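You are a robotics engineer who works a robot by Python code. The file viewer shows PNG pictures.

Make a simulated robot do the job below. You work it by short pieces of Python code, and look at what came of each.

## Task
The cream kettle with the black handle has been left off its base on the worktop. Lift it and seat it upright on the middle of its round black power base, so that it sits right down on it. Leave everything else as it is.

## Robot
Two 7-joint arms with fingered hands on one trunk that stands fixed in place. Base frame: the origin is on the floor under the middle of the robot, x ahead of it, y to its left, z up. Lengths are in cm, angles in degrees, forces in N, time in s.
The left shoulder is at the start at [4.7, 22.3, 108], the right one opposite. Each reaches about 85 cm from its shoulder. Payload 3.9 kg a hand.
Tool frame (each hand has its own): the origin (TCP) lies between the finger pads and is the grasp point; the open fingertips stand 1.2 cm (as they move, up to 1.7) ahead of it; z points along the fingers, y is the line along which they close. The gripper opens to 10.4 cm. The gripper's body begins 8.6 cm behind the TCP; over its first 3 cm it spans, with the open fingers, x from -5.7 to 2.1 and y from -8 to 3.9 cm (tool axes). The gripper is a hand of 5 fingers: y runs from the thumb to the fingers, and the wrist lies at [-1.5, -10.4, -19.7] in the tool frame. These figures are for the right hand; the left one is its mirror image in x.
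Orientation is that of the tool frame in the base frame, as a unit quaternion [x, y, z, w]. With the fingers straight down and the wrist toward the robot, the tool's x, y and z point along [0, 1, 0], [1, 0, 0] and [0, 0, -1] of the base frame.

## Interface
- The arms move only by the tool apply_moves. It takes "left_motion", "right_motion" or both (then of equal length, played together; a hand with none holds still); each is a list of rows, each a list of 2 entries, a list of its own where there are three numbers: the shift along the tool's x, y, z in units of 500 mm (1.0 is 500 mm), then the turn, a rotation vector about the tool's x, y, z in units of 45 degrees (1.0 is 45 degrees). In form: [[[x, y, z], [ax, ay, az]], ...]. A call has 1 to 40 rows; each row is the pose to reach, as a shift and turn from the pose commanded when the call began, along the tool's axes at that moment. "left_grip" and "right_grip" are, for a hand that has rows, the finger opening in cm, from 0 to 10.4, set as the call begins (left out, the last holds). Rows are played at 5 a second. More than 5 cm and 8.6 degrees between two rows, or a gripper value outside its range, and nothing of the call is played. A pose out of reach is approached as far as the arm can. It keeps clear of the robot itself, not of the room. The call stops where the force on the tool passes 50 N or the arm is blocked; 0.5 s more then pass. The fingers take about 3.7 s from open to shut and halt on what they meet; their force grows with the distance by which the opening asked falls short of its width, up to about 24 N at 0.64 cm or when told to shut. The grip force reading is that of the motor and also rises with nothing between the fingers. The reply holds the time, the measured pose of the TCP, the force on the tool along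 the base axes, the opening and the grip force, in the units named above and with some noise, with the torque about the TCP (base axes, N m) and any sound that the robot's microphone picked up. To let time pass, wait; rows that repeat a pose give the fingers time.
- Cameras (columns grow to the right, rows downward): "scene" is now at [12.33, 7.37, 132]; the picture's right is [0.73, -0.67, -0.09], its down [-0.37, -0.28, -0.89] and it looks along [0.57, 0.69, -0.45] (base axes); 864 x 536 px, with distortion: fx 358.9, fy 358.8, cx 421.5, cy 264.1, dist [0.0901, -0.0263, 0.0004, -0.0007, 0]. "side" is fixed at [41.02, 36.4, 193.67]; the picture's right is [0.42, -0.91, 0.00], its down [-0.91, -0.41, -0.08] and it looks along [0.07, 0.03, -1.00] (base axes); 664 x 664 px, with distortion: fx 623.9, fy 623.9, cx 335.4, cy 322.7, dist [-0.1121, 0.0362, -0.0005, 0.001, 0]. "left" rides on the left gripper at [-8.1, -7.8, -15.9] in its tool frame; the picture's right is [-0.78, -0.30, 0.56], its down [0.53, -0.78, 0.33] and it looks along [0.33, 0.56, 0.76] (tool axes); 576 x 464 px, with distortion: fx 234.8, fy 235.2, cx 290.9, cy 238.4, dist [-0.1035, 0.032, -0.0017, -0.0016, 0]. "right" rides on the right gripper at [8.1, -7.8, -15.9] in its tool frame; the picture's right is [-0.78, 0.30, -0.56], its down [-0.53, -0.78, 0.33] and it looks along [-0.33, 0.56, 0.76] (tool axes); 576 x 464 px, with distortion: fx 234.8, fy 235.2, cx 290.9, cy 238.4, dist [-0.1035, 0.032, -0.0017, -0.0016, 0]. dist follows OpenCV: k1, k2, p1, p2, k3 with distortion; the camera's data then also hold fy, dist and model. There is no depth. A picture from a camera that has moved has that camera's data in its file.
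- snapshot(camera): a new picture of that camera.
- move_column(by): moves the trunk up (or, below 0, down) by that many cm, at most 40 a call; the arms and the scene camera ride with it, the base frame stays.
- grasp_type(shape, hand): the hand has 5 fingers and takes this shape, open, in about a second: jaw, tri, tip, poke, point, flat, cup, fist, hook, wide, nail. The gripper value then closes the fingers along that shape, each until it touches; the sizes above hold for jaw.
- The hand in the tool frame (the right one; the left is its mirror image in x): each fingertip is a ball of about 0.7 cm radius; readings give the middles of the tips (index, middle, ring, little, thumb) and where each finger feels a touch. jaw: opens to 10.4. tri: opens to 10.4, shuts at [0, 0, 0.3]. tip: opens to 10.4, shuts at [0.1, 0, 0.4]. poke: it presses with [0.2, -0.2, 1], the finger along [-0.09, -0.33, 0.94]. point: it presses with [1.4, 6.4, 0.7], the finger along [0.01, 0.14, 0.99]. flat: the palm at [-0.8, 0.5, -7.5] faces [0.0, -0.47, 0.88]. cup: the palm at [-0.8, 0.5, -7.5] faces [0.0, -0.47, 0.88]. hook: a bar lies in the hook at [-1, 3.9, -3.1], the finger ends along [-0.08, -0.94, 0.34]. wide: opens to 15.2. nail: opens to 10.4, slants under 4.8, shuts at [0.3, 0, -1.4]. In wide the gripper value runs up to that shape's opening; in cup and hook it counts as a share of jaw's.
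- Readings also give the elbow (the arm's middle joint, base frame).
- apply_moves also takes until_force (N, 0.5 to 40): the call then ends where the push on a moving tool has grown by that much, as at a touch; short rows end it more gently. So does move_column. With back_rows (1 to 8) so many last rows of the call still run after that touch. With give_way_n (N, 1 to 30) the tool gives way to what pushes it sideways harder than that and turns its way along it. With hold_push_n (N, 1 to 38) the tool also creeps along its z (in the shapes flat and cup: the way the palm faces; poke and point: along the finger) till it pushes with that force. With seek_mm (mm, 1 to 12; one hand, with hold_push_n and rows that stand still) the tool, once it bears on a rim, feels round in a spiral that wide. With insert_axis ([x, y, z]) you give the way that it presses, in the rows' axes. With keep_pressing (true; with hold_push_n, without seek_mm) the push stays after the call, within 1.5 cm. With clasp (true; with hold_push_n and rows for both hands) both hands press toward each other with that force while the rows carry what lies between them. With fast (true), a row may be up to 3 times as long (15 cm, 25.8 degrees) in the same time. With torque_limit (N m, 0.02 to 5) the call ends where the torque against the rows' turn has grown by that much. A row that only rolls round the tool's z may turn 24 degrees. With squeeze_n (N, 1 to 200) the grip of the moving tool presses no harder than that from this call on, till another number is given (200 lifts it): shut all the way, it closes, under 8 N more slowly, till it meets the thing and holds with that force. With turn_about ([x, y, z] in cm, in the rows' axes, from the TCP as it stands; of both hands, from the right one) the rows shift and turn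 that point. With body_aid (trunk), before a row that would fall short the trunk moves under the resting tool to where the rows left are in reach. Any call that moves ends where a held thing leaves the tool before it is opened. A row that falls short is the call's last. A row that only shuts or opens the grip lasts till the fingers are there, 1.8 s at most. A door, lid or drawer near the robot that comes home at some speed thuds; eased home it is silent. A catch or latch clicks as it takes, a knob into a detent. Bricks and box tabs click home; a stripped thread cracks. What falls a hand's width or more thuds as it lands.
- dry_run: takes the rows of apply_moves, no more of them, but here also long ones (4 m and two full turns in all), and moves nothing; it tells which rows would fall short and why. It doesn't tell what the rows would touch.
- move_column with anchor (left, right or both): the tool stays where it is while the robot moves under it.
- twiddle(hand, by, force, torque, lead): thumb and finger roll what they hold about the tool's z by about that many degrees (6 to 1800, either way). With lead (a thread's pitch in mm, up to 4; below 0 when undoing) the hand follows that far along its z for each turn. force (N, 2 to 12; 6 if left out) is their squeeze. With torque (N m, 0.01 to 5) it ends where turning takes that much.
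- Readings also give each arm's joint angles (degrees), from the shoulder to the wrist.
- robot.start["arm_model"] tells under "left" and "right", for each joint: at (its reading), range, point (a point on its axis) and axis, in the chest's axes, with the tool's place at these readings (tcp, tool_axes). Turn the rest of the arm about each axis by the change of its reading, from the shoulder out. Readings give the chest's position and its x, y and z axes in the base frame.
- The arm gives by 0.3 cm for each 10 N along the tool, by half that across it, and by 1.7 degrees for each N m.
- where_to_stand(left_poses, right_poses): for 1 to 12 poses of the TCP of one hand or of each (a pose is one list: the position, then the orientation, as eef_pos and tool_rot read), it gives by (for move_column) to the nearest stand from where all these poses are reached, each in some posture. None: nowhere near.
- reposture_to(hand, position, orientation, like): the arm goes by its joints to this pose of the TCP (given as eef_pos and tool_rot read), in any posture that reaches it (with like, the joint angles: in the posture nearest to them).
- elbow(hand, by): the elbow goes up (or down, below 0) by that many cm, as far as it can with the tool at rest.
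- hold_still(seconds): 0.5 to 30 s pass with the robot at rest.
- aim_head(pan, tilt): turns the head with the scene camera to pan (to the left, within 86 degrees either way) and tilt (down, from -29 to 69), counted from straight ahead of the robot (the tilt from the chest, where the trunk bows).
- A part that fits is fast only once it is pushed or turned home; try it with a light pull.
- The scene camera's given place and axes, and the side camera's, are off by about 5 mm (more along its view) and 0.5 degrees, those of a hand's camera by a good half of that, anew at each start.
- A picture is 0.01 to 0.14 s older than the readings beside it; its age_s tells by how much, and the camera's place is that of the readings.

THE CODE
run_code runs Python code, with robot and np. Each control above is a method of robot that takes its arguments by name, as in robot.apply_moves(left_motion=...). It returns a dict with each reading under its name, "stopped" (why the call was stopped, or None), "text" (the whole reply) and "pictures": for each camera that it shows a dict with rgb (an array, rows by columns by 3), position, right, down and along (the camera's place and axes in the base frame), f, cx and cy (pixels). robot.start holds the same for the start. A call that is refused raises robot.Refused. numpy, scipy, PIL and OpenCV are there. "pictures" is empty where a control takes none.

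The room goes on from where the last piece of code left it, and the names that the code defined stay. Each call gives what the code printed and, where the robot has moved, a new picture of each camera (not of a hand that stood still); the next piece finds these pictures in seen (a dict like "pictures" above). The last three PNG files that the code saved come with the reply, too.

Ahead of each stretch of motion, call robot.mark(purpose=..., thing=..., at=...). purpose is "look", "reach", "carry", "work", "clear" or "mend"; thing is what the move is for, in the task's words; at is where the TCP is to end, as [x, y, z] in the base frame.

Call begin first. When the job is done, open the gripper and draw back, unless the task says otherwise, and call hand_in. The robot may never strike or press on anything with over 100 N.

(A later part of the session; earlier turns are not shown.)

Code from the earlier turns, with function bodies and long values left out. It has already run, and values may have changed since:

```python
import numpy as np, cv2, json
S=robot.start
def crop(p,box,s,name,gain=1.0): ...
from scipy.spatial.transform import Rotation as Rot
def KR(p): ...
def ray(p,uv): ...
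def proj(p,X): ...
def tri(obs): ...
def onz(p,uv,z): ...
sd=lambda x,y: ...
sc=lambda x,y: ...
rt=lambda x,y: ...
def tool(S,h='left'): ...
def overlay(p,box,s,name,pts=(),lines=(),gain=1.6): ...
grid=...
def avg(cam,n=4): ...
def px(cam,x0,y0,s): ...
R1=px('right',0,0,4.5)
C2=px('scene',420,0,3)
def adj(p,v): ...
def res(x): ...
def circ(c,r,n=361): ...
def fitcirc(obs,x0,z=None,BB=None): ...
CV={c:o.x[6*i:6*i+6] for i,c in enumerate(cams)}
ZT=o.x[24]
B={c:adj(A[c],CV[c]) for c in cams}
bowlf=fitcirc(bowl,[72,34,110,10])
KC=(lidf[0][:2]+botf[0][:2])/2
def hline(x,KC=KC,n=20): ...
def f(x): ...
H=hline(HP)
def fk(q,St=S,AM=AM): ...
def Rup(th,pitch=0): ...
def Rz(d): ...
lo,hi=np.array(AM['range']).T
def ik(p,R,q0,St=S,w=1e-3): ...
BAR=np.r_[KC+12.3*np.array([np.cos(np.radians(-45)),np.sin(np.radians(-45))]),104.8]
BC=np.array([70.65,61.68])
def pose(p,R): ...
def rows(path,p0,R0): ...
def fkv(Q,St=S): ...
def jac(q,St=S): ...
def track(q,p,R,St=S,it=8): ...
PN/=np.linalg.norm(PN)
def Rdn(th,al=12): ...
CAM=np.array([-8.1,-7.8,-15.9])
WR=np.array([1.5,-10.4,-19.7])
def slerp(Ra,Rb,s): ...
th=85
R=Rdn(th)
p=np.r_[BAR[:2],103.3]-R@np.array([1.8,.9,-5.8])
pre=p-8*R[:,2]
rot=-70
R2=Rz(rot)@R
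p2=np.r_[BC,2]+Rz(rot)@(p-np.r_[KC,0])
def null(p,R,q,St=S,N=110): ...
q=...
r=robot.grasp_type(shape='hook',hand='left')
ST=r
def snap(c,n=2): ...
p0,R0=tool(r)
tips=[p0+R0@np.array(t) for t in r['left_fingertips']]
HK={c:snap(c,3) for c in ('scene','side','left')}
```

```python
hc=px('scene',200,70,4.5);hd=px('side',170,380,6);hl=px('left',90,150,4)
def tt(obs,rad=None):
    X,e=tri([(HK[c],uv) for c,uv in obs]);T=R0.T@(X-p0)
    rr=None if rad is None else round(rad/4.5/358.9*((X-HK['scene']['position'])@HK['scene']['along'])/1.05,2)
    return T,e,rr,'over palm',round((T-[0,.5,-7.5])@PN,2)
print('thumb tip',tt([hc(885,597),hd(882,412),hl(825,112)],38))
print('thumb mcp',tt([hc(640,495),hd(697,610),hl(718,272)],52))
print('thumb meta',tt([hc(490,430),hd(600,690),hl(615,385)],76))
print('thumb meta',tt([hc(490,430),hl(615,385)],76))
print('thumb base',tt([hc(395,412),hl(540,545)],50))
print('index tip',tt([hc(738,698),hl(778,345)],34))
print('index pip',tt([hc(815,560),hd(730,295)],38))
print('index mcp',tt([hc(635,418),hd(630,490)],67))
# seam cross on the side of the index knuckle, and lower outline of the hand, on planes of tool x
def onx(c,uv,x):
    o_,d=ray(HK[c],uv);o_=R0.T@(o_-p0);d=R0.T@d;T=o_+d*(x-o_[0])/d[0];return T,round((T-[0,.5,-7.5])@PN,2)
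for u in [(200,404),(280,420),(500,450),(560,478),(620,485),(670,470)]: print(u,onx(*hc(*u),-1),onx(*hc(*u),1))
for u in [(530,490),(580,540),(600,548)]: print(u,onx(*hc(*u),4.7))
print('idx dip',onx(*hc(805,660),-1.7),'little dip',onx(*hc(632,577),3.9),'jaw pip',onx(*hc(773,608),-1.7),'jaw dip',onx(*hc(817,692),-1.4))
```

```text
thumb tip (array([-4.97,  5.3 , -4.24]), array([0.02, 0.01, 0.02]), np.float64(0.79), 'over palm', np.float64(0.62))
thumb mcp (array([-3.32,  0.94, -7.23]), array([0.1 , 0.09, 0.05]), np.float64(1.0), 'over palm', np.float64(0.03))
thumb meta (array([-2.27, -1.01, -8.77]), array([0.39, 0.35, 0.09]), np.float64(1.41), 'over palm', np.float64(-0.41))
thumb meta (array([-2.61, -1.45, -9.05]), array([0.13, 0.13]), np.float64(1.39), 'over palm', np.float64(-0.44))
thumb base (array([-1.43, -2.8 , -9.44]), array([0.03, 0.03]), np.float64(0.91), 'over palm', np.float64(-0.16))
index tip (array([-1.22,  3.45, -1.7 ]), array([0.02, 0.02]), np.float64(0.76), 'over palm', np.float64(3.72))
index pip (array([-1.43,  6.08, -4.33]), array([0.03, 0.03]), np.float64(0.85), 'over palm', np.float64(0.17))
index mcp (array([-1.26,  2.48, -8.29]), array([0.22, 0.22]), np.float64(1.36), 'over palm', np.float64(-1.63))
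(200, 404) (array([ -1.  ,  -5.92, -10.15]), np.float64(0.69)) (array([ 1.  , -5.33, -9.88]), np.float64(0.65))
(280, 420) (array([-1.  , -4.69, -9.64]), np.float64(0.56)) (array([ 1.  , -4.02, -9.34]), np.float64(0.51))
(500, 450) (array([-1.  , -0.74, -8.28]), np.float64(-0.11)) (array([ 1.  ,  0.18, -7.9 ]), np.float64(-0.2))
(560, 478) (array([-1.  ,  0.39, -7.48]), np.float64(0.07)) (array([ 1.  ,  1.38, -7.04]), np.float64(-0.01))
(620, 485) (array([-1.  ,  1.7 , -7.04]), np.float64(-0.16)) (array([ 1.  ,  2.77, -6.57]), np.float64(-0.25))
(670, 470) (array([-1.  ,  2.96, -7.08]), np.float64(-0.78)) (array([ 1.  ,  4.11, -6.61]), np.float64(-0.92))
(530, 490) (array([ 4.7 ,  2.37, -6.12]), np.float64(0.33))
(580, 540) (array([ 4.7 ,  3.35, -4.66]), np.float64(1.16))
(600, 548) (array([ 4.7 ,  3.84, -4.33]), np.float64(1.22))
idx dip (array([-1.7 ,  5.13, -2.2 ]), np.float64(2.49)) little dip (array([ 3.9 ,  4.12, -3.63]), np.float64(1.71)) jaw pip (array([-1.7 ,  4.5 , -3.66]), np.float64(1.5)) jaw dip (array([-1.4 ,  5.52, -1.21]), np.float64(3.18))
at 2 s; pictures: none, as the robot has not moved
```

```python
PU=np.array([0,PN[2],-PN[1]]);PO=np.array([0,.5,-7.5]);EX=np.array([1.,0,0])
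def pc(x,u,n): return PO+x*EX+u*PU+n*PN
def seg(a,b,r1,r2,n=4): return [(np.array(a)+(np.array(b)-np.array(a))*s,r1+(r2-r1)*s) for s in np.linspace(0,1,n)]
def handsph(s=0):
    out={}
    for nm,x,u0,k in (('idx',-1.2,2.5,1),('mid',.8,2.9,1.07),('ring',2.8,2.4,1.03),('lit',4.7,1.4,.92)):
        a=np.radians(np.cumsum([25+55*s,60+35*s,52+18*s]));pt=np.array([u0,-1.63]);sp=[]
        for l,aa in zip((4.32,2.34,1.85),a):
            nx=pt+k*l*np.array([np.cos(aa),np.sin(aa)]);sp+=seg(pc(x,*pt),pc(x,*nx),.85,.8);pt=nx
        out[nm]=sp
    out['thumb']=seg([-1.4,-2.8,-9.4],[-2.5,-1.2,-8.9],1,1.4,2)+seg([-3.3,.94,-7.23],[-4.97,5.3,-4.24],1,.8,6)
    out['palm']=[(pc(x,u,-1.5 if u>-4 else -1.1),1.5) for x in (-.9,1.7,4.3) for u in (1,-1,-3,-5,-7)]
    out['wrist']=seg([1.5,-5.7,-13.7],WR,3.3,5.2,4)
    out['cam']=[(CAM-1.4*np.array([.33,.56,.76]),2.2)]
    return {k:(np.array([a for a,b in v]),np.array([b for a,b in v])) for k,v in out.items()}
def dcyl(X,c,rf,z0,z1):
    dr=np.linalg.norm(X[:,:2]-c,axis=1)-rf(np.clip(X[:,2],z0,z1));dz=np.maximum(z0-X[:,2],X[:,2]-z1)
    return np.where((dr>0)&(dz>0),np.hypot(dr,dz),np.maximum(dr,dz))
def dpts(X,Y,r): return (np.linalg.norm(X[:,None]-Y[None],axis=2)-r).min(1)
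def poly(ps,n=12): return np.concatenate([np.linspace(a,b,n) for a,b in zip(ps[:-1],ps[1:])])
MB=poly([[78.7,55.1,94],[72.8,51.4,94],[68.3,46.7,94],[63.6,41,94],[61.8,36.3,94],[62.4,32.2,94],[66.2,27.6,94],[71.4,23.5,94]])
RH=seg([30.7,3.9,118.3],[34.5,3.9,127],1,1.7)+seg([42.4,4.4,118.2],[39.5,5,126],1,1.6)+seg([42.4,0,120],[39,-1,126],1,1.6)+seg([36,2.3,128],[26.2,2.3,138.4],4,5.2)+seg([28,12.5,135.6],[29,3,134],2.2,1.5)+seg([26.2,2.3,138.4],[30.3,-26,128],5,5,8)
RHp,RHr=np.array([a for a,b in RH]),np.array([b for a,b in RH])
def kettle_obs(c=KC,rot=0,dz=0):
    T=lambda X:(X-np.r_[c,dz])@Rz(rot)+np.r_[KC,0]
    return {'body':lambda X:np.minimum(dcyl(T(X),KC,lambda z:6.95-.115*(z-102),ZT,112),dpts(T(X),np.array([[45.3,43.6,109.7],[49.1,39.6,113]]),1.2)),
      'handle':lambda X:dpts(T(X),H,1.06),'lever':lambda X:dpts(T(X),poly([[47.9,31,93.4],[47,27.7,93.4]]),1.3)}
ROOM={'bowl':lambda X:dcyl(X,bowlf[0][:2],lambda z:9.65-.018*(110-z)**2,96,110.1),'mixbase':lambda X:dpts(X,MB,.5),
 'mixhead':lambda X:np.minimum(dpts(X,poly([[66.6,32.1,119.8],[65.1,29.9,119.8],[69.3,25.7,119.8]]),.6),dpts(X,poly([[72.5,33.5,119.5],[88,49,119.5]]),7)),
 'top':lambda X:np.hypot(np.maximum(0,(66-X[:,0]-X[:,1])/1.414),np.maximum(0,X[:,2]-ZT)),'right':lambda X:dpts(X,RHp,RHr)}
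def clear(p,R,s=0,q=None,K=None,n=4,skip=()):
    parts={k:(p+X@R.T,r) for k,(X,r) in handsph(s).items()}
    if q is not None:
        J=fkv(q)[2][0];parts['fore']=(np.linspace(J[3],J[5],10),5.);parts['upper']=(np.linspace(J[1],J[3],10),6.)
    O={**ROOM,**(K if K is not None else kettle_obs())};res=[]
    for on,f in O.items():
        if on in skip: continue
        res.append(min((round(float((f(X)-r).min()),1),on,k) for k,(X,r) in parts.items()))
    return sorted(res)[:n]
def Rg_(th,al=12,ro=6): return Rdn(th,0)@Rot.from_rotvec(-PU*np.radians(ro)).as_matrix()@Rot.from_rotvec(PN*np.radians(al)).as_matrix()
REF=pc(1.8,2.0,1.65);BARP=np.r_[KC+12.3*np.array([.7071,-.7071]),103.2]
for th in (80,85,90,95,100):
    R=Rg_(th);p=BARP-R@REF
    q,e=ik(p,R,np.array([129,30,-135,103,40,-96,29.]))
    print(th,p,q.round(),fkv(q)[2][0,3].round(),clear(p,R,0,q,n=6),clear(p,R,.15,n=3))
R=Rg_(90);p=BARP-R@REF
print('bar in palm coords',[((R.T@(h-p)-PO)@np.c_[EX,PU,PN]) for h in H[[35,40,50,60,70,79,85]]])
pre=p-R@(4*PN+4*PU)
qs=np.array(ST['left_joint angles']);qp,e=ik(pre,R,np.array([129,30,-135,103,40,-96,29.]));print(qp,e)
for s in np.linspace(0,1,11):
    q=qs+(qp-qs)*s;a,b,J,_=[v[0] for v in fkv(q)];print(a.round(),J[3].round(),J[5].round(),clear(a,b,0,q,n=3))
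```

```text
80 [ 57.9   34.95 100.68] [ 130.   34. -135.  108.   37.  -92.   32.] [ 29.  40. 122.] [(-0.0, 'handle', 'thumb'), (1.1, 'bowl', 'ring'), (2.1, 'mixbase', 'thumb'), (3.3, 'top', 'cam'), (4.2, 'body', 'idx'), (6.1, 'lever', 'cam')] [(-0.0, 'handle', 'thumb'), (1.5, 'bowl', 'ring'), (2.1, 'mixbase', 'thumb')]
85 [ 57.47  34.85 100.68] [ 128.   32. -134.  105.   40.  -96.   33.] [ 30.  38. 122.] [(-0.0, 'handle', 'thumb'), (1.1, 'bowl', 'ring'), (1.9, 'mixbase', 'thumb'), (3.3, 'top', 'cam'), (4.0, 'body', 'idx'), (7.1, 'lever', 'cam')] [(-0.0, 'handle', 'thumb'), (1.4, 'bowl', 'ring'), (1.9, 'mixbase', 'thumb')]
90 [ 57.05  34.72 100.68] [ 127.   30. -132.  102.   44.  -99.   34.] [ 31.  37. 121.] [(-0.0, 'handle', 'thumb'), (1.0, 'bowl', 'ring'), (1.7, 'mixbase', 'thumb'), (3.3, 'top', 'cam'), (3.7, 'body', 'idx'), (8.0, 'lever', 'cam')] [(-0.0, 'handle', 'thumb'), (1.4, 'bowl', 'ring'), (1.7, 'mixbase', 'thumb')]
95 [ 56.65  34.55 100.68] [ 126.   27. -131.   98.   47. -103.   34.] [ 31.  36. 121.] [(-0.0, 'handle', 'thumb'), (1.0, 'bowl', 'ring'), (1.6, 'mixbase', 'thumb'), (3.3, 'top', 'cam'), (3.4, 'body', 'idx'), (8.7, 'lever', 'thumb')] [(-0.0, 'handle', 'thumb'), (1.4, 'bowl', 'ring'), (1.6, 'mixbase', 'thumb')]
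100 [ 56.26  34.35 100.68] [ 124.   25. -131.   94.   50. -106.   35.] [ 32.  35. 121.] [(-0.0, 'handle', 'thumb'), (1.0, 'bowl', 'ring'), (1.5, 'mixbase', 'thumb'), (3.2, 'body', 'idx'), (3.2, 'top', 'cam'), (9.1, 'lever', 'thumb')] [(-0.0, 'handle', 'thumb'), (1.5, 'bowl', 'ring'), (1.5, 'mixbase', 'thumb')]
bar in palm coords [array([5.53, 1.15, 1.53]), array([4.59, 1.4 , 1.45]), array([2.65, 1.84, 1.59]), array([0.7 , 2.28, 1.73]), array([-1.25,  2.71,  1.87]), array([-3. ,  3.1,  2. ]), array([-4.14,  3.29,  2.31])]
[ 127.08   23.56 -128.35  103.01   48.97 -105.6    35.55] 5.5740240422750513e-05
[ 27.  39. 118.] [ -7.  50. 122.] [ 17.  41. 138.] [(13.0, 'body', 'mid'), (16.1, 'right', 'cam'), (22.8, 'handle', 'mid')]
[ 30.  42. 113.] [ -5.  53. 117.] [ 20.  46. 133.] [(9.1, 'body', 'mid'), (19.4, 'handle', 'thumb'), (19.6, 'right', 'cam')]
[ 33.  43. 108.] [ -0.  54. 113.] [ 25.  48. 128.] [(3.9, 'body', 'mid'), (14.9, 'handle', 'thumb'), (16.1, 'top', 'mid')]
[ 36.  42. 103.] [  5.  55. 110.] [ 30.  47. 124.] [(0.4, 'body', 'idx'), (10.7, 'top', 'mid'), (11.0, 'handle', 'thumb')]
[39. 40. 98.] [ 10.  55. 108.] [ 35.  43. 120.] [(-4.4, 'body', 'mid'), (6.0, 'top', 'mid'), (7.0, 'lever', 'thumb')]
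[42. 36. 95.] [ 16.  53. 108.] [ 40.  38. 117.] [(-7.4, 'body', 'ring'), (1.7, 'lever', 'thumb'), (2.4, 'top', 'mid')]
[45. 34. 93.] [ 21.  51. 109.] [ 43.  31. 115.] [(-5.6, 'body', 'lit'), (-1.2, 'lever', 'idx'), (0.2, 'top', 'mid')]
[47. 32. 93.] [ 25.  48. 111.] [ 45.  25. 114.] [(-3.6, 'body', 'lit'), (-0.8, 'handle', 'lit'), (-0.6, 'top', 'idx')]
[50. 30. 94.] [ 29.  44. 114.] [ 46.  18. 112.] [(-0.8, 'top', 'thumb'), (-0.4, 'handle', 'ring'), (-0.1, 'body', 'lit')]
[53. 30. 97.] [ 31.  39. 118.] [ 45.  14. 110.] [(-1.2, 'handle', 'ring'), (0.8, 'top', 'thumb'), (3.1, 'body', 'ring')]
[ 55.  29. 102.] [ 32.  34. 122.] [ 45.  11. 109.] [(-0.3, 'handle', 'mid'), (4.4, 'bowl', 'ring'), (5.0, 'top', 'thumb')]
at 2 s; pictures: none, as the robot has not moved
```

```python
for c,uv in [C2(706,630),C2(697,680),C2(680,733),C2(657,780),C2(620,820),R1(1005,310),R1(972,372),R1(515,100),R1(545,185)]:
    o_,d=ray(B[c],uv);t=np.linspace(30,110,3000);X=o_+t[:,None]*d
    g=np.linalg.norm(X[:,:2]-bowlf[0][:2],axis=1)-(9.65-.018*(110-X[:,2])**2);i=g.argmin();print(c,round(X[i,2],1),round(g[i],2),end=' | ')
print()
def gp(th,du=0,dn=0,dz=0,ro=6,al=12):
    R=Rg_(th,al,ro);Rh=Rdn(th,0)
    return BARP-R@REF+Rh@(du*PU+dn*PN)+[0,0,dz],R
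for a in [(68,-9,-6),(68,-5,-5.8),(68,-2.5,-5),(70,-.8,-4),(74,0,-2.8),(80,0,-1.7),(86,0,-.7),(90,0,0)]:
    p,R=gp(*a);q,e=ik(p,R,np.array([125,30,-128,103,44,-100,34.]));print(a,p,q.round(),clear(p,R,0,q,n=6))
from scipy.optimize import minimize
HS=handsph(0);HX=np.concatenate([v[0] for v in HS.values()])[::2];HRr=np.concatenate([v[1] for v in HS.values()])[::2]
HX=np.r_[HX,HS['cam'][0],HS['wrist'][0]];HRr=np.r_[HRr,HS['cam'][1],HS['wrist'][1]]
KO=kettle_obs()
def pathclear(Q):
    a,b,J,_=fkv(Q)
    X=np.concatenate([(a[:,None]+np.einsum('nij,kj->nki',b,HX)).reshape(-1,3),np.linspace(J[:,3],J[:,5],6).reshape(-1,3)]);r=np.r_[np.tile(HRr,len(Q)),np.full(6*len(Q),5.)]
    return np.array([(f(X)-r).min() for f in (KO['body'],KO['lever'],ROOM['top'],ROOM['right'],lambda X:dpts(X,H[::6],1.06))]),a,b,J
pT,RT=gp(68,-7,-6,1)
def cost(qm):
    Q=np.linspace(qs,qm,15);c,a,b,J=pathclear(Q)
    Lp=np.linalg.norm(np.diff(a,axis=0),axis=1).sum();ang=sum(Rot.from_matrix(b[i+1]@b[i].T).magnitude() for i in range(14))
    rem=np.linalg.norm(a[-1]-pT);ra=Rot.from_matrix(b[-1]@RT.T).magnitude()
    return Lp+1.4*rem+10*(ang+1.4*ra)+3*(np.maximum(0,4.5-c)**2).sum()+3*max(0,a[-1,2]-a[:,2].min()-3)**2+max(0,118-J[-1,3,2])**2+.1*max(0,qm[1]-65)**2
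best=None
for q0 in ([120,40,-120,115,45,-95,30],[110,50,-105,120,60,-80,30],[125,40,-115,125,55,-100,40]):
    o=minimize(cost,np.array(q0,float),method='L-BFGS-B',bounds=list(zip(lo+8,hi-8)),options=dict(maxiter=60,eps=1e-3))
    print(o.fun,o.x.round())
    if best is None or o.fun<best.fun:best=o
qm=best.x
for s in np.linspace(0,1,9):
    q=qs+(qm-qs)*s;a,b,J,_=[v[0] for v in fkv(q)];print(a.round(),J[3].round(),J[5].round(),round(np.degrees(Rot.from_matrix(b@RT.T).magnitude())),clear(a,b,0,q,n=3))
print(pT)
```

```text
scene 109.9 0.24 | scene 107.2 0.47 | scene 104.2 0.7 | scene 101.4 0.87 | scene 98.6 0.53 | right 104.8 0.04 | right 101.8 0.58 | right 103.6 0.37 | right 101.2 0.31 | 
(68, -9, -6) [ 50.63  28.1  100.68] [ 131.   35. -130.  129.   34. -101.   36.] [(3.8, 'top', 'thumb'), (4.6, 'handle', 'mid'), (5.6, 'body', 'mid'), (6.2, 'lever', 'thumb'), (9.5, 'right', 'wrist'), (11.1, 'mixbase', 'mid')]
(68, -5, -5.8) [ 54.59  28.73 100.68] [ 130.   35. -131.  121.   33.  -95.   33.] [(1.9, 'handle', 'mid'), (3.8, 'top', 'thumb'), (6.6, 'body', 'idx'), (7.3, 'lever', 'thumb'), (7.6, 'bowl', 'ring'), (8.2, 'mixbase', 'idx')]
(68, -2.5, -5) [ 56.99  29.79 100.68] [ 129.   35. -131.  117.   31.  -90.   31.] [(1.0, 'handle', 'mid'), (3.8, 'top', 'thumb'), (5.0, 'bowl', 'ring'), (6.3, 'mixbase', 'idx'), (7.0, 'body', 'idx'), (7.6, 'lever', 'thumb')]
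(70, -0.8, -4) [ 58.54  30.95 100.68] [ 129.   35. -132.  112.   32.  -89.   30.] [(0.9, 'handle', 'idx'), (2.9, 'bowl', 'ring'), (3.8, 'top', 'thumb'), (4.9, 'mixbase', 'idx'), (7.1, 'body', 'idx'), (8.0, 'lever', 'cam')]
(74, 0, -2.8) [ 59.    32.28 100.68] [ 128.   34. -132.  109.   34.  -90.   30.] [(0.8, 'handle', 'idx'), (1.4, 'bowl', 'ring'), (3.4, 'mixbase', 'thumb'), (3.8, 'top', 'cam'), (6.4, 'body', 'fore'), (7.4, 'lever', 'cam')]
(80, 0, -1.7) [ 58.43  33.33 100.68] [ 127.   33. -131.  106.   37.  -94.   31.] [(0.6, 'handle', 'idx'), (1.1, 'bowl', 'ring'), (2.6, 'mixbase', 'thumb'), (3.6, 'top', 'cam'), (5.6, 'body', 'idx'), (7.6, 'lever', 'cam')]
(86, 0, -0.7) [ 57.67  34.19 100.68] [ 126.   31. -131.  104.   40.  -98.   32.] [(0.6, 'handle', 'thumb'), (1.1, 'bowl', 'ring'), (2.0, 'mixbase', 'thumb'), (3.4, 'top', 'cam'), (4.5, 'body', 'idx'), (7.9, 'lever', 'cam')]
(90, 0, 0) [ 57.05  34.72 100.68] [ 126.   31. -130.  102.   42. -101.   32.] [(-0.0, 'handle', 'thumb'), (1.0, 'bowl', 'ring'), (1.7, 'mixbase', 'thumb'), (3.3, 'top', 'cam'), (3.7, 'body', 'idx'), (8.0, 'lever', 'cam')]
69.0469257608998 [ 135.   66.  -80.  136.   86. -105.   20.]
69.04717814089783 [ 135.   66.  -80.  136.   86. -105.   20.]
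69.04694166388343 [ 135.   66.  -80.  136.   86. -105.   20.]
[ 27.  39. 118.] [ -7.  50. 122.] [ 17.  41. 138.] 84 [(13.0, 'body', 'mid'), (16.1, 'right', 'cam'), (22.8, 'handle', 'mid')]
[ 27.  41. 115.] [ -6.  52. 117.] [ 17.  43. 135.] 85 [(11.4, 'body', 'mid'), (18.3, 'right', 'cam'), (21.7, 'handle', 'mid')]
[ 28.  41. 112.] [ -4.  54. 114.] [ 18.  44. 132.] 85 [(9.2, 'body', 'mid'), (19.1, 'right', 'cam'), (19.1, 'top', 'upper')]
[ 30.  39. 110.] [ -1.  55. 111.] [ 20.  43. 130.] 83 [(7.0, 'body', 'mid'), (15.4, 'top', 'upper'), (17.0, 'handle', 'mid')]
[ 31.  37. 108.] [  3.  55. 110.] [ 22.  40. 128.] 78 [(5.3, 'body', 'ring'), (13.1, 'top', 'upper'), (14.7, 'handle', 'mid')]
[ 33.  35. 108.] [  8.  55. 110.] [ 24.  37. 128.] 71 [(4.4, 'body', 'lit'), (12.6, 'top', 'upper'), (13.1, 'handle', 'ring')]
[ 34.  33. 108.] [ 11.  54. 111.] [ 24.  33. 128.] 62 [(4.4, 'body', 'lit'), (12.3, 'handle', 'ring'), (13.9, 'top', 'upper')]
[ 36.  31. 109.] [ 14.  53. 114.] [ 24.  28. 128.] 51 [(5.4, 'body', 'lit'), (10.3, 'right', 'wrist'), (12.4, 'handle', 'ring')]
[ 36.  30. 111.] [ 16.  51. 118.] [ 23.  24. 128.] 39 [(6.9, 'right', 'wrist'), (7.3, 'body', 'ring'), (13.2, 'handle', 'ring')]
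[ 52.62  28.31 101.68]
at 2 s; pictures: none, as the robot has not moved
```

```python
ROOM['bowl']=lambda X:dcyl(X,bowlf[0][:2],lambda z:9.9-.014*(110-z)**2,96,110.1)
def cost(qm):
    Q=np.linspace(qs,qm,15);c,a,b,J=pathclear(Q)
    Lp=np.linalg.norm(np.diff(a,axis=0),axis=1).sum();ang=sum(Rot.from_matrix(b[i+1]@b[i].T).magnitude() for i in range(14))
    rem=np.linalg.norm(a[-1]-pT);ra=Rot.from_matrix(b[-1]@RT.T).magnitude()
    return Lp+1.2*rem+10*(ang+1.2*ra)+3*(np.maximum(0,np.array([6,6,6,9,6])-c)**2).sum()+3*max(0,a[-1,2]-a[:,2].min()-1.5)**2+max(0,118-J[-1,3,2])**2+.1*max(0,qm[1]-72)**2+max(0,qm[3]-133)**2
o=minimize(cost,qm,method='L-BFGS-B',bounds=list(zip(lo+10,hi-10)),options=dict(maxiter=80,eps=1e-3));qm=o.x;print(qm)
for s in np.linspace(0,1,9):
    q=qs+(qm-qs)*s;a,b,J,_=[v[0] for v in fkv(q)];print(a.round(1),J[3].round(),J[5].round(),(a+b@CAM).round(),round(np.degrees(Rot.from_matrix(b@RT.T).magnitude())),clear(a,b,0,q,n=3))
pm,Rm=a,b
from scipy.interpolate import CubicSpline
def spline(keys,dp=2.6,da=6.,ease=True,n=None):
    Rr=keys[0][1]
    Y=np.array([np.r_[p,Rot.from_matrix(R@Rr.T).as_rotvec()] for p,R in keys])
    d=np.maximum(np.linalg.norm(np.diff(Y[:,:3],axis=0),axis=1)/dp,np.degrees(np.linalg.norm(np.diff(Y[:,3:],axis=0),axis=1))/da)
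    t=np.r_[0,np.cumsum(d)];cs=CubicSpline(t,Y,bc_type='natural')
    n=n or int(np.ceil(t[-1]))+(2 if ease else 0)
    w=np.ones(n)
    if ease and n>4: w[0]=w[-1]=.35;w[1]=w[-2]=.7
    s=np.cumsum(w)/w.sum()*t[-1]
    return [(y[:3],Rot.from_rotvec(y[3:]).as_matrix()@Rr) for y in cs(s)]
pth=spline([(pm,Rm),(np.array([45.,27.5,105.5]),slerp(Rm,RT,.65)),gp(68,-7.5,-6,.8),gp(68,-4,-5.5)])
q=qm.copy()
for a,b in pth:
    q=track(q,a,b);print(a.round(1),q.round(),fkv(q)[2][0,3].round(),clear(a,b,0,q))
```

```text
[146.55  71.15 -89.12 133.11  98.55 -99.66  22.08]
[ 27.2  39.3 118.1] [ -7.  50. 122.] [ 17.  41. 138.] [ 19.  31. 134.] 84 [(13.0, 'body', 'mid'), (16.1, 'right', 'cam'), (22.8, 'handle', 'mid')]
[ 27.1  40.4 115.2] [ -7.  52. 117.] [ 17.  43. 135.] [ 19.  34. 132.] 87 [(11.8, 'body', 'mid'), (18.7, 'right', 'cam'), (22.1, 'handle', 'mid')]
[ 27.8  40.1 112.5] [ -5.  53. 113.] [ 18.  45. 132.] [ 19.  34. 129.] 89 [(10.1, 'body', 'mid'), (19.3, 'top', 'upper'), (19.8, 'right', 'cam')]
[ 29.   38.6 110.5] [ -2.  54. 111.] [ 19.  44. 130.] [ 20.  34. 127.] 88 [(8.1, 'body', 'mid'), (15.5, 'top', 'upper'), (18.0, 'handle', 'mid')]
[ 30.4  36.5 109.3] [  2.  55. 109.] [ 21.  42. 129.] [ 21.  32. 126.] 85 [(6.5, 'body', 'ring'), (13.1, 'top', 'upper'), (16.0, 'handle', 'mid')]
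[ 31.6  34.2 108.7] [  6.  55. 110.] [ 23.  39. 129.] [ 22.  29. 125.] 80 [(5.8, 'body', 'ring'), (12.5, 'top', 'upper'), (14.6, 'handle', 'ring')]
[ 32.6  32.  108.8] [  9.  55. 111.] [ 23.  35. 129.] [ 22.  26. 124.] 72 [(6.0, 'body', 'lit'), (13.8, 'top', 'upper'), (14.0, 'right', 'cam')]
[ 33.2  30.5 109.3] [ 11.  54. 114.] [ 24.  31. 130.] [ 22.  23. 123.] 63 [(6.8, 'body', 'lit'), (12.6, 'right', 'cam'), (14.4, 'handle', 'ring')]
[ 33.5  29.8 110.4] [ 13.  53. 118.] [ 23.  27. 130.] [ 21.  20. 122.] 52 [(7.9, 'body', 'lit'), (9.0, 'right', 'wrist'), (14.9, 'handle', 'ring')]
[ 34.1  29.6 110.2] [146.  70. -90. 133.  97. -99.  22.] [ 13.  52. 118.] [(7.6, 'body', 'lit'), (8.4, 'right', 'wrist'), (14.4, 'handle', 'ring'), (17.3, 'lever', 'mid')]
[ 35.4  29.2 109.7] [145.  67. -91. 134.  92. -99.  23.] [ 14.  52. 119.] [(7.1, 'body', 'lit'), (7.4, 'right', 'wrist'), (13.5, 'handle', 'ring'), (16.4, 'lever', 'mid')]
[ 37.2  28.7 109.1] [143.  64. -93. 135.  86. -99.  24.] [ 16.  51. 120.] [(6.4, 'right', 'wrist'), (6.6, 'body', 'lit'), (12.2, 'handle', 'ring'), (15.3, 'lever', 'idx')]
[ 39.1  28.3 108.4] [141.  60. -96. 135.  80. -99.  25.] [ 18.  50. 120.] [(6.1, 'right', 'wrist'), (6.2, 'body', 'lit'), (11.1, 'handle', 'ring'), (14.0, 'lever', 'idx')]
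[ 41.   27.9 107.6] [139.  56. -99. 136.  73. -99.  26.] [ 20.  49. 121.] [(6.0, 'body', 'lit'), (6.7, 'right', 'wrist'), (10.1, 'handle', 'ring'), (12.7, 'lever', 'idx')]
[ 42.9  27.6 106.7] [ 137.   53. -102.  135.   65. -100.   27.] [ 21.  47. 121.] [(5.9, 'body', 'lit'), (7.9, 'right', 'wrist'), (9.2, 'handle', 'ring'), (11.3, 'lever', 'idx')]
[ 44.8  27.5 105.6] [ 134.   49. -107.  135.   57. -101.   28.] [ 23.  46. 121.] [(5.8, 'body', 'ring'), (6.4, 'right', 'wrist'), (8.2, 'handle', 'ring'), (9.9, 'lever', 'idx')]
[ 46.8  27.5 104.4] [ 131.   45. -112.  134.   48. -103.   28.] [ 25.  44. 121.] [(5.8, 'body', 'ring'), (5.8, 'right', 'wrist'), (7.2, 'handle', 'ring'), (8.6, 'lever', 'thumb')]
[ 48.8  27.7 103.1] [ 129.   42. -117.  132.   39. -104.   29.] [ 27.  43. 121.] [(5.9, 'body', 'mid'), (5.9, 'handle', 'mid'), (6.6, 'right', 'wrist'), (6.7, 'top', 'thumb')]
[ 51.   28.  101.9] [ 126.   40. -121.  129.   33. -103.   28.] [ 28.  42. 120.] [(4.4, 'handle', 'mid'), (5.2, 'top', 'thumb'), (5.9, 'body', 'mid'), (7.2, 'lever', 'thumb')]
[ 53.2  28.5 101.2] [ 125.   39. -123.  124.   29. -101.   28.] [ 29.  42. 119.] [(2.7, 'handle', 'mid'), (4.2, 'top', 'thumb'), (6.2, 'body', 'idx'), (7.2, 'lever', 'thumb')]
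[ 54.8  28.9 100.8] [ 124.   39. -123.  121.   29.  -98.   27.] [ 29.  42. 119.] [(1.7, 'handle', 'mid'), (3.9, 'top', 'thumb'), (6.5, 'body', 'idx'), (6.9, 'bowl', 'ring')]
[ 55.5  29.1 100.7] [ 124.   39. -123.  120.   28.  -96.   26.] [ 29.  42. 119.] [(1.3, 'handle', 'mid'), (3.8, 'top', 'thumb'), (6.1, 'bowl', 'ring'), (6.7, 'body', 'idx')]
at 2 s; pictures: none, as the robot has not moved
```

```python
def show(r):
    print('stopped',r['stopped'])
    for l in r['text'].split('\n'):
        if not l.startswith(('right_','trunk','head')): print(l)
robot.mark(purpose='reach',thing='the cream kettle with the black handle',at=[57.0,34.7,100.7])
u_,_,v_=np.linalg.svd(Rm);Rm=u_@v_
ps=pose(pm,Rm)
r=robot.reposture_to(hand='left',position=ps[:3],orientation=ps[3:],like=[float(v) for v in qm]);show(r)
ST=r;CP,CR=pm.copy(),Rm.copy()
```

```text
stopped None
clock: 5.7
left_eef_pos: [33.66, 29.85, 110.26]
left_tool_rot: [0.843, 0.486, 0.161, -0.168]
left_wrist_force: [-0.8, 0.0, 0.4]
left_wrist_torque: [-0.01, -0.01, 0.01]
left_grip_width: 4.01
left_finger_force: 0.1
left_shape: hook
left_fingertips: [[-0.79, 3.35, -1.62], [0.93, 3.71, -1.08], [2.78, 3.07, -1.56], [4.65, 2.04, -3.06], [-4.88, 4.77, -4.21]]
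left_joint angles: [148.0, 71.1, -90.1, 133.0, 99.2, -99.4, 22.0]
left_elbow: [12.54, 52.73, 117.71]
chest position: [0.8, 0.18, 108.55]
chest axes: [[0.9915, -0.0002, -0.1299], [0.0, 1.0, -0.0016], [0.1299, 0.0016, 0.9915]]
at 6 s; pictures: scene, left, side
```

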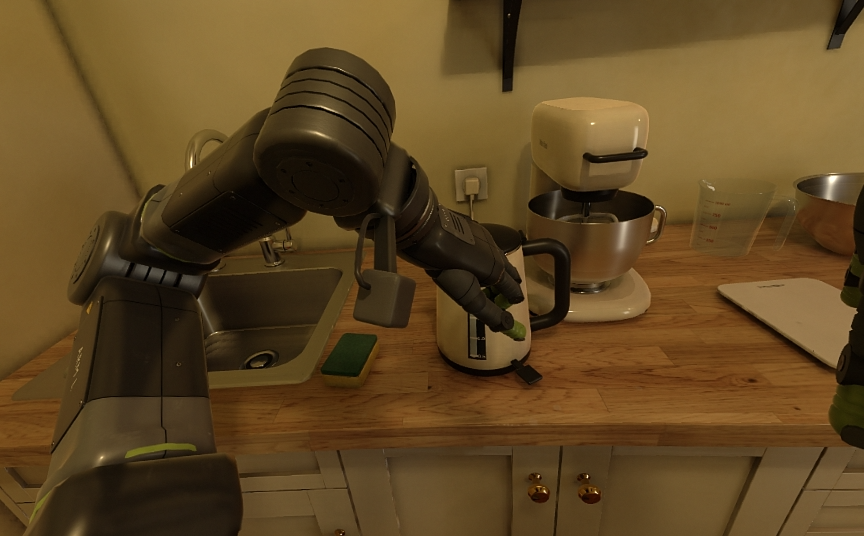

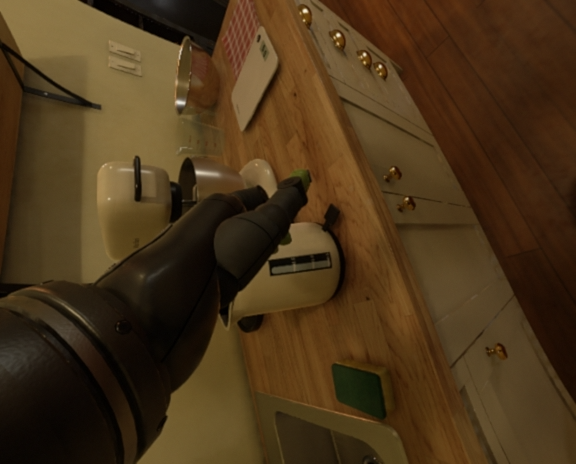

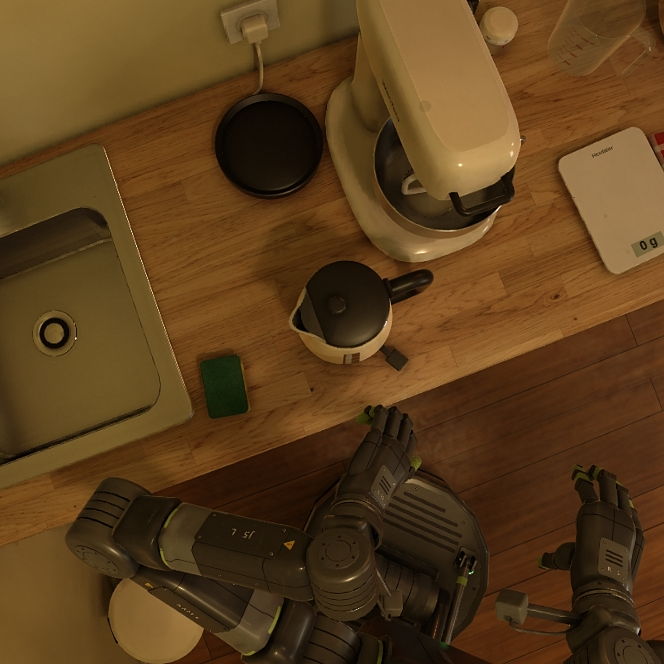

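```python
def tipclear(p,R,tips): return (dpts(p+np.array(tips)@R.T,H,1.06)-.75).round(1)
ent=[gp(70,-3.5,-5),gp(72,-1.6,-3.6),gp(78,-.9,-2.1),gp(85,-.55,-.9),gp(90,-.3,0)]
pth=spline([(CP,CR),(np.array([45.,27.5,105.5]),slerp(Rm,RT,.65)),gp(68,-7.5,-6,.8),ent[0]])
pe=spline(ent,dp=.7,da=3)
for a,b in pe: print(a.round(1),tipclear(a,b,ST['left_fingertips']),clear(a,b,0))
pg,RG=ent[-1]
car=[(np.r_[KC+(BC-KC)*s,4]+Rz(-70*min(1,1.5*s))@(pg-np.r_[KC,0]),Rz(-70*min(1,1.5*s))@RG) for s in np.linspace(0,1,8)]
print(len(pth),robot.dry_run(left_motion=rows(pth+pe+car,CP,CR))['text'])
```

```text
[ 56.2  29.7 100.7] [1.2 0.7 0.7 1.6 4.8] [(0.7, 'handle', 'mid'), (3.8, 'top', 'thumb'), (5.1, 'bowl', 'ring'), (6.5, 'body', 'idx')]
[ 56.6  30.  100.7] [0.9 0.6 0.5 1.3 4.6] [(0.5, 'handle', 'mid'), (3.8, 'top', 'thumb'), (4.6, 'bowl', 'ring'), (6.2, 'mixbase', 'idx')]
[ 57.1  30.4 100.7] [0.6 0.5 0.3 0.8 4.1] [(0.4, 'handle', 'mid'), (3.8, 'top', 'thumb'), (3.9, 'bowl', 'ring'), (5.8, 'mixbase', 'idx')]
[ 57.5  30.9 100.7] [0.3 0.5 0.2 0.3 3.7] [(0.3, 'handle', 'idx'), (3.2, 'bowl', 'ring'), (3.8, 'top', 'thumb'), (5.3, 'mixbase', 'idx')]
[ 57.8  31.5 100.7] [-0.   0.5  0.2 -0.1  3.1] [(-0.1, 'handle', 'idx'), (2.5, 'bowl', 'ring'), (3.8, 'top', 'thumb'), (4.8, 'mixbase', 'thumb')]
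[ 57.8  32.2 100.7] [-0.2  0.6  0.3 -0.5  2.5] [(-0.3, 'handle', 'idx'), (1.9, 'bowl', 'ring'), (3.8, 'top', 'thumb'), (4.1, 'mixbase', 'thumb')]
[ 57.8  32.8 100.7] [-0.1  0.9  0.5 -0.6  2. ] [(-0.2, 'handle', 'idx'), (1.5, 'bowl', 'ring'), (3.5, 'mixbase', 'thumb'), (3.8, 'top', 'thumb')]
[ 57.6  33.3 100.7] [ 0.1  1.2  0.8 -0.5  1.6] [(-0.0, 'handle', 'idx'), (1.3, 'bowl', 'ring'), (3.0, 'mixbase', 'thumb'), (3.8, 'top', 'cam')]
[ 57.4  33.7 100.7] [ 0.4  1.4  1.1 -0.2  1.2] [(0.2, 'handle', 'idx'), (1.2, 'bowl', 'ring'), (2.6, 'mixbase', 'thumb'), (3.6, 'top', 'cam')]
[ 57.1  34.1 100.7] [0.8 1.8 1.5 0.1 0.9] [(0.5, 'handle', 'thumb'), (1.1, 'bowl', 'ring'), (2.3, 'mixbase', 'thumb'), (3.5, 'top', 'cam')]
[ 56.9  34.4 100.7] [1.1 2.1 1.8 0.4 0.7] [(0.1, 'handle', 'thumb'), (0.9, 'bowl', 'ring'), (2.1, 'mixbase', 'thumb'), (3.4, 'top', 'cam')]
[ 56.8  34.6 100.7] [1.2 2.2 1.9 0.6 0.6] [(-0.1, 'handle', 'thumb'), (0.9, 'bowl', 'ring'), (1.9, 'mixbase', 'thumb'), (3.4, 'top', 'cam')]
13 every row is in reach
left fingertips at the last pose, as now bent (base frame): [[68.5, 50.4, 103.8], [69.4, 50.1, 105.4], [69.2, 50.3, 107.3], [68.0, 50.7, 109.5], [65.6, 48.3, 100.1]]
at 6 s; pictures: scene, side
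```

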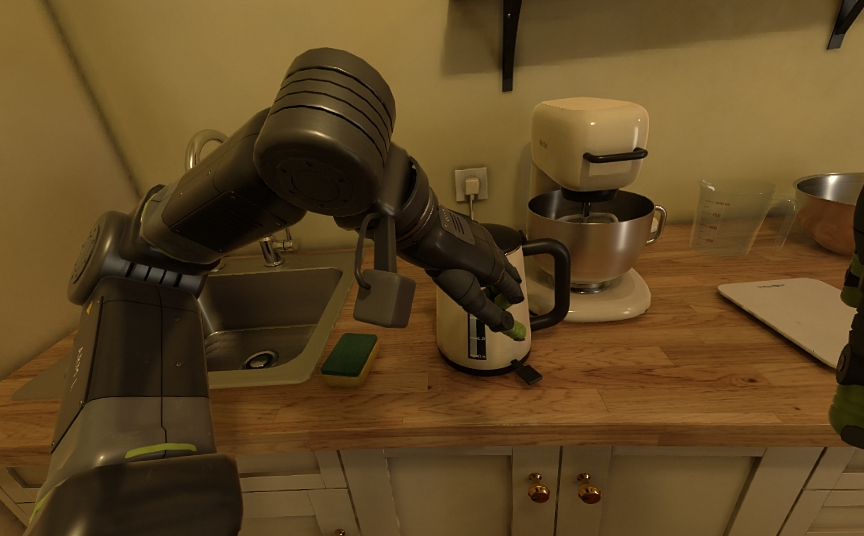

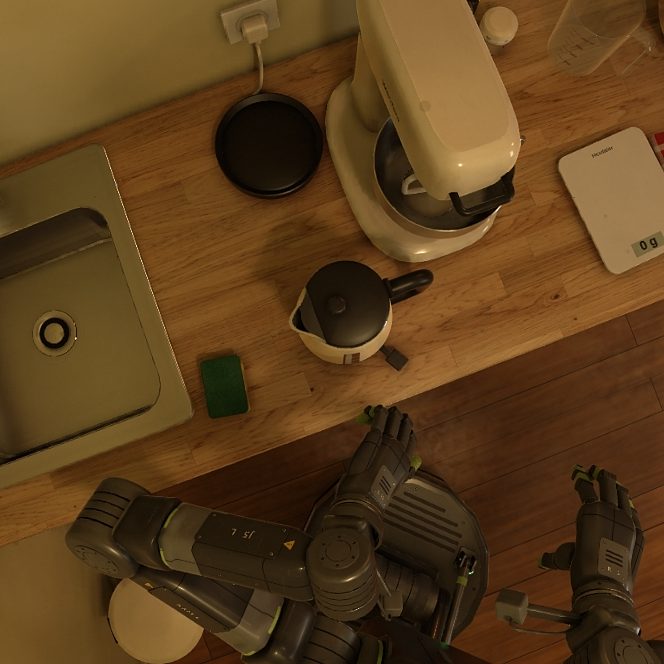

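```python
ent=[gp(62,-3,-5.8),gp(62,-.4,-4.3),gp(63,.55,-2.6),gp(68,.45,-1.2),gp(79,-.1,-.45),gp(90,-.3,-.1)]
pT,RT=ent[0]
pth=spline([(CP,CR),(np.array([45.,27.3,105.5]),slerp(Rm,RT,.65)),gp(62,-7,-6.5,.9),ent[0]])
q=np.array(ST['left_joint angles'])
for a,b in pth:
    q=track(q,a,b);print(a.round(1),q.round(),fkv(q)[2][0,3].round(),clear(a,b,0,q))
pe=spline(ent,dp=.7,da=4)
for a,b in pe: print(a.round(1),tipclear(a,b,ST['left_fingertips']),clear(a,b,0,n=5))
print(len(pth),robot.dry_run(left_motion=rows(pth+pe+car,CP,CR))['text'])
```

```text
[ 34.1  29.5 110.1] [147.  70. -91. 134.  97. -99.  22.] [ 13.  52. 118.] [(7.6, 'body', 'lit'), (8.4, 'right', 'wrist'), (14.4, 'handle', 'ring'), (17.3, 'lever', 'mid')]
[ 35.4  29.1 109.7] [146.  68. -92. 134.  92. -98.  23.] [ 14.  52. 119.] [(7.2, 'body', 'lit'), (7.5, 'right', 'wrist'), (13.5, 'handle', 'ring'), (16.4, 'lever', 'mid')]
[ 37.3  28.5 109. ] [144.  64. -94. 135.  86. -97.  24.] [ 16.  51. 120.] [(6.6, 'right', 'wrist'), (6.9, 'body', 'lit'), (12.4, 'handle', 'ring'), (15.3, 'lever', 'idx')]
[ 39.2  28.  108.3] [142.  60. -97. 136.  79. -97.  24.] [ 18.  50. 120.] [(6.4, 'right', 'wrist'), (6.6, 'body', 'lit'), (11.4, 'handle', 'ring'), (14.0, 'lever', 'idx')]
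[ 41.1  27.6 107.5] [ 140.   57. -100.  137.   71.  -97.   25.] [ 19.  49. 121.] [(6.4, 'body', 'lit'), (7.2, 'right', 'wrist'), (10.5, 'handle', 'ring'), (12.7, 'lever', 'idx')]
[ 43.1  27.3 106.5] [ 137.   54. -103.  137.   63.  -98.   26.] [ 21.  48. 121.] [(6.4, 'body', 'lit'), (8.4, 'right', 'wrist'), (9.6, 'handle', 'ring'), (11.3, 'lever', 'idx')]
[ 45.1  27.3 105.4] [ 135.   51. -108.  137.   54.  -98.   26.] [ 23.  47. 121.] [(6.2, 'body', 'ring'), (7.2, 'right', 'wrist'), (8.6, 'handle', 'ring'), (9.9, 'lever', 'idx')]
[ 47.2  27.5 104.2] [ 132.   48. -113.  136.   44.  -99.   26.] [ 24.  46. 121.] [(6.1, 'body', 'ring'), (7.0, 'right', 'wrist'), (7.4, 'handle', 'ring'), (8.4, 'top', 'thumb')]
[ 49.4  27.9 103. ] [ 129.   46. -118.  134.   34.  -99.   25.] [ 26.  45. 120.] [(5.9, 'handle', 'ring'), (6.0, 'body', 'mid'), (6.5, 'top', 'thumb'), (7.4, 'lever', 'thumb')]
[ 51.6  28.3 101.9] [ 126.   44. -121.  131.   28.  -97.   25.] [ 27.  44. 119.] [(4.3, 'handle', 'mid'), (5.1, 'top', 'thumb'), (6.1, 'body', 'idx'), (6.9, 'lever', 'thumb')]
[ 54.   28.7 101.2] [ 125.   43. -123.  126.   24.  -94.   24.] [ 27.  44. 119.] [(2.5, 'handle', 'mid'), (4.2, 'top', 'thumb'), (6.4, 'body', 'idx'), (6.8, 'lever', 'thumb')]
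[ 55.6  29.  100.8] [ 124.   43. -123.  123.   24.  -91.   23.] [ 28.  43. 118.] [(1.8, 'handle', 'mid'), (3.9, 'top', 'thumb'), (6.7, 'bowl', 'ring'), (6.8, 'body', 'idx')]
[ 56.5  29.2 100.7] [ 124.   43. -123.  121.   24.  -90.   23.] [ 28.  43. 118.] [(1.6, 'handle', 'mid'), (3.8, 'top', 'thumb'), (5.9, 'bowl', 'ring'), (7.0, 'lever', 'thumb')]
[ 56.7  29.3 100.7] [2.  1.6 1.5 2.2 5.5] [(1.6, 'handle', 'mid'), (3.8, 'top', 'thumb'), (5.7, 'bowl', 'ring'), (7.1, 'lever', 'thumb'), (7.1, 'mixbase', 'idx')]
[ 57.1  29.5 100.7] [1.8 1.6 1.4 2.  5.3] [(1.5, 'handle', 'mid'), (3.8, 'top', 'thumb'), (5.2, 'bowl', 'ring'), (6.7, 'mixbase', 'idx'), (7.1, 'lever', 'thumb')]
[ 57.8  29.8 100.7] [1.6 1.6 1.4 1.7 5. ] [(1.5, 'handle', 'mid'), (3.8, 'top', 'thumb'), (4.5, 'bowl', 'ring'), (6.2, 'mixbase', 'idx'), (7.3, 'lever', 'thumb')]
[ 58.4  30.1 100.7] [1.5 1.7 1.4 1.5 4.7] [(1.4, 'handle', 'lit'), (3.8, 'bowl', 'ring'), (3.8, 'top', 'thumb'), (5.8, 'mixbase', 'idx'), (7.4, 'lever', 'thumb')]
[ 58.9  30.5 100.7] [1.4 1.8 1.5 1.3 4.4] [(1.4, 'handle', 'idx'), (3.2, 'bowl', 'ring'), (3.8, 'top', 'thumb'), (5.3, 'mixbase', 'idx'), (7.0, 'lever', 'cam')]
[ 59.4  31.  100.7] [1.4 2.  1.7 1.2 4. ] [(1.3, 'handle', 'idx'), (2.5, 'bowl', 'ring'), (3.8, 'top', 'thumb'), (4.9, 'mixbase', 'idx'), (6.4, 'lever', 'cam')]
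[ 59.8  31.6 100.7] [1.4 2.1 1.8 1.1 3.6] [(1.3, 'handle', 'idx'), (1.8, 'bowl', 'ring'), (3.6, 'top', 'cam'), (4.5, 'mixbase', 'thumb'), (5.7, 'lever', 'cam')]
[ 60.   32.3 100.7] [1.4 2.3 1.9 0.9 3.1] [(1.2, 'bowl', 'ring'), (1.2, 'handle', 'idx'), (3.4, 'top', 'cam'), (3.9, 'mixbase', 'thumb'), (5.2, 'lever', 'cam')]
[ 59.9  33.  100.7] [1.3 2.3 2.  0.8 2.6] [(0.7, 'bowl', 'ring'), (1.2, 'handle', 'idx'), (3.3, 'mixbase', 'thumb'), (3.3, 'top', 'cam'), (4.9, 'lever', 'cam')]
[ 59.7  33.6 100.7] [1.3 2.3 2.  0.8 2.1] [(0.4, 'bowl', 'ring'), (1.1, 'handle', 'idx'), (2.9, 'mixbase', 'thumb'), (3.3, 'top', 'cam'), (4.8, 'lever', 'cam')]
[ 59.3  34.1 100.7] [1.3 2.3 2.  0.7 1.7] [(0.3, 'bowl', 'ring'), (0.9, 'handle', 'thumb'), (2.6, 'mixbase', 'thumb'), (3.3, 'top', 'cam'), (4.8, 'body', 'thumb')]
[ 58.7  34.4 100.7] [1.2 2.2 1.9 0.6 1.3] [(0.5, 'bowl', 'ring'), (0.6, 'handle', 'thumb'), (2.4, 'mixbase', 'thumb'), (3.3, 'top', 'cam'), (5.0, 'body', 'thumb')]
[ 58.1  34.5 100.7] [1.1 2.1 1.8 0.5 1.1] [(0.4, 'handle', 'thumb'), (0.7, 'bowl', 'ring'), (2.3, 'mixbase', 'thumb'), (3.4, 'top', 'cam'), (4.7, 'body', 'idx')]
[ 57.7  34.5 100.7] [1.1 2.1 1.8 0.5 0.9] [(0.3, 'handle', 'thumb'), (0.9, 'bowl', 'ring'), (2.2, 'mixbase', 'thumb'), (3.4, 'top', 'cam'), (4.3, 'body', 'idx')]
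[ 57.2  34.5 100.7] [1.1 2.1 1.8 0.5 0.7] [(0.2, 'handle', 'thumb'), (0.9, 'bowl', 'ring'), (2.1, 'mixbase', 'thumb'), (3.4, 'top', 'cam'), (4.0, 'body', 'idx')]
[ 57.   34.5 100.7] [1.1 2.1 1.8 0.5 0.7] [(0.1, 'handle', 'thumb'), (0.9, 'bowl', 'ring'), (2.0, 'mixbase', 'thumb'), (3.4, 'top', 'cam'), (3.7, 'body', 'idx')]
[ 56.8  34.5 100.7] [1.2 2.2 1.9 0.5 0.6] [(0.0, 'handle', 'thumb'), (0.9, 'bowl', 'ring'), (2.0, 'mixbase', 'thumb'), (3.4, 'top', 'cam'), (3.6, 'body', 'idx')]
13 every row is in reach
left fingertips at the last pose, as now bent (base frame): [[68.5, 50.4, 103.8], [69.4, 50.1, 105.4], [69.2, 50.3, 107.3], [68.0, 50.7, 109.5], [65.6, 48.3, 100.1]]
at 6 s; pictures: scene, side
```

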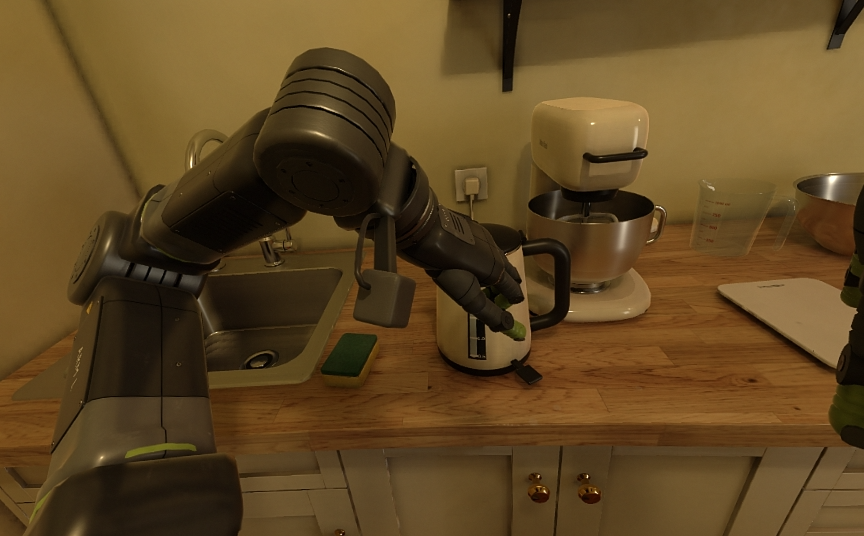

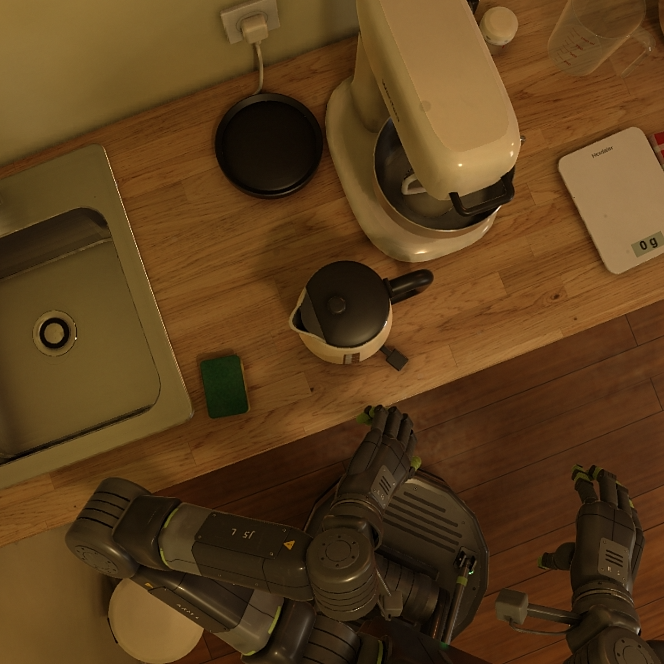

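```python
def go(path,**kw):
    global CP,CR,ST
    r=robot.apply_moves(left_motion=rows(path,CP,CR),**kw);ST=r
    if r['stopped'] is None: CP,CR=path[-1][0].copy(),path[-1][1].copy()
    else: CP,CR=tool(r)
    a,b=tool(r);show(r);print('err',a-path[-1][0],np.degrees(Rot.from_matrix(b@path[-1][1].T).as_rotvec()))
    return r
r=go(pth)
def look(box_sc=(440,190,680,400),box_sd=(300,170,500,370),extra=(),third='right',box3=(0,0,300,300)):
    global V
    V={c:snap(c,2) for c in ('scene','side',third)}
    a,b=tool(ST);tp=[a+b@np.array(t) for t in ST['left_fingertips']]
    overlay(V['scene'],box_sc,round(1000/(box_sc[2]-box_sc[0])),'a.png',tp,extra,gain=1.9)
    overlay(V['side'],box_sd,round(1000/(box_sd[2]-box_sd[0])),'b.png',tp,extra,gain=1.9)
    overlay(V[third],box3,round(1000/(box3[2]-box3[0])),'c.png',tp,extra,gain=1.9)
look(extra=[H])
```

```text
stopped None
clock: 8.9
left_eef_pos: [56.69, 29.01, 100.56]
left_tool_rot: [0.687, 0.35, 0.521, -0.365]
left_wrist_force: [0.5, 0.4, -1.2]
left_wrist_torque: [-0.01, 0.0, -0.02]
left_grip_width: 4.01
left_finger_force: 0.0
left_shape: hook
left_fingertips: [[-0.79, 3.35, -1.62], [0.93, 3.71, -1.08], [2.78, 3.07, -1.56], [4.65, 2.04, -3.06], [-4.88, 4.77, -4.21]]
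left_joint angles: [123.7, 42.5, -123.0, 121.3, 24.2, -90.2, 22.9]
left_elbow: [27.6, 43.18, 117.99]
left joints allow a turn about the tool's z of: [160.0, -50.0]
chest position: [0.92, 0.08, 108.51]
chest axes: [[0.9915, -0.0002, -0.1301], [0.0, 1.0, -0.0012], [0.1301, 0.0012, 0.9915]]
err [ 0.21 -0.16 -0.12] [ 0.08  0.2  -0.15]
at 9 s; pictures: scene, left, side, a.png, b.png, c.png
```

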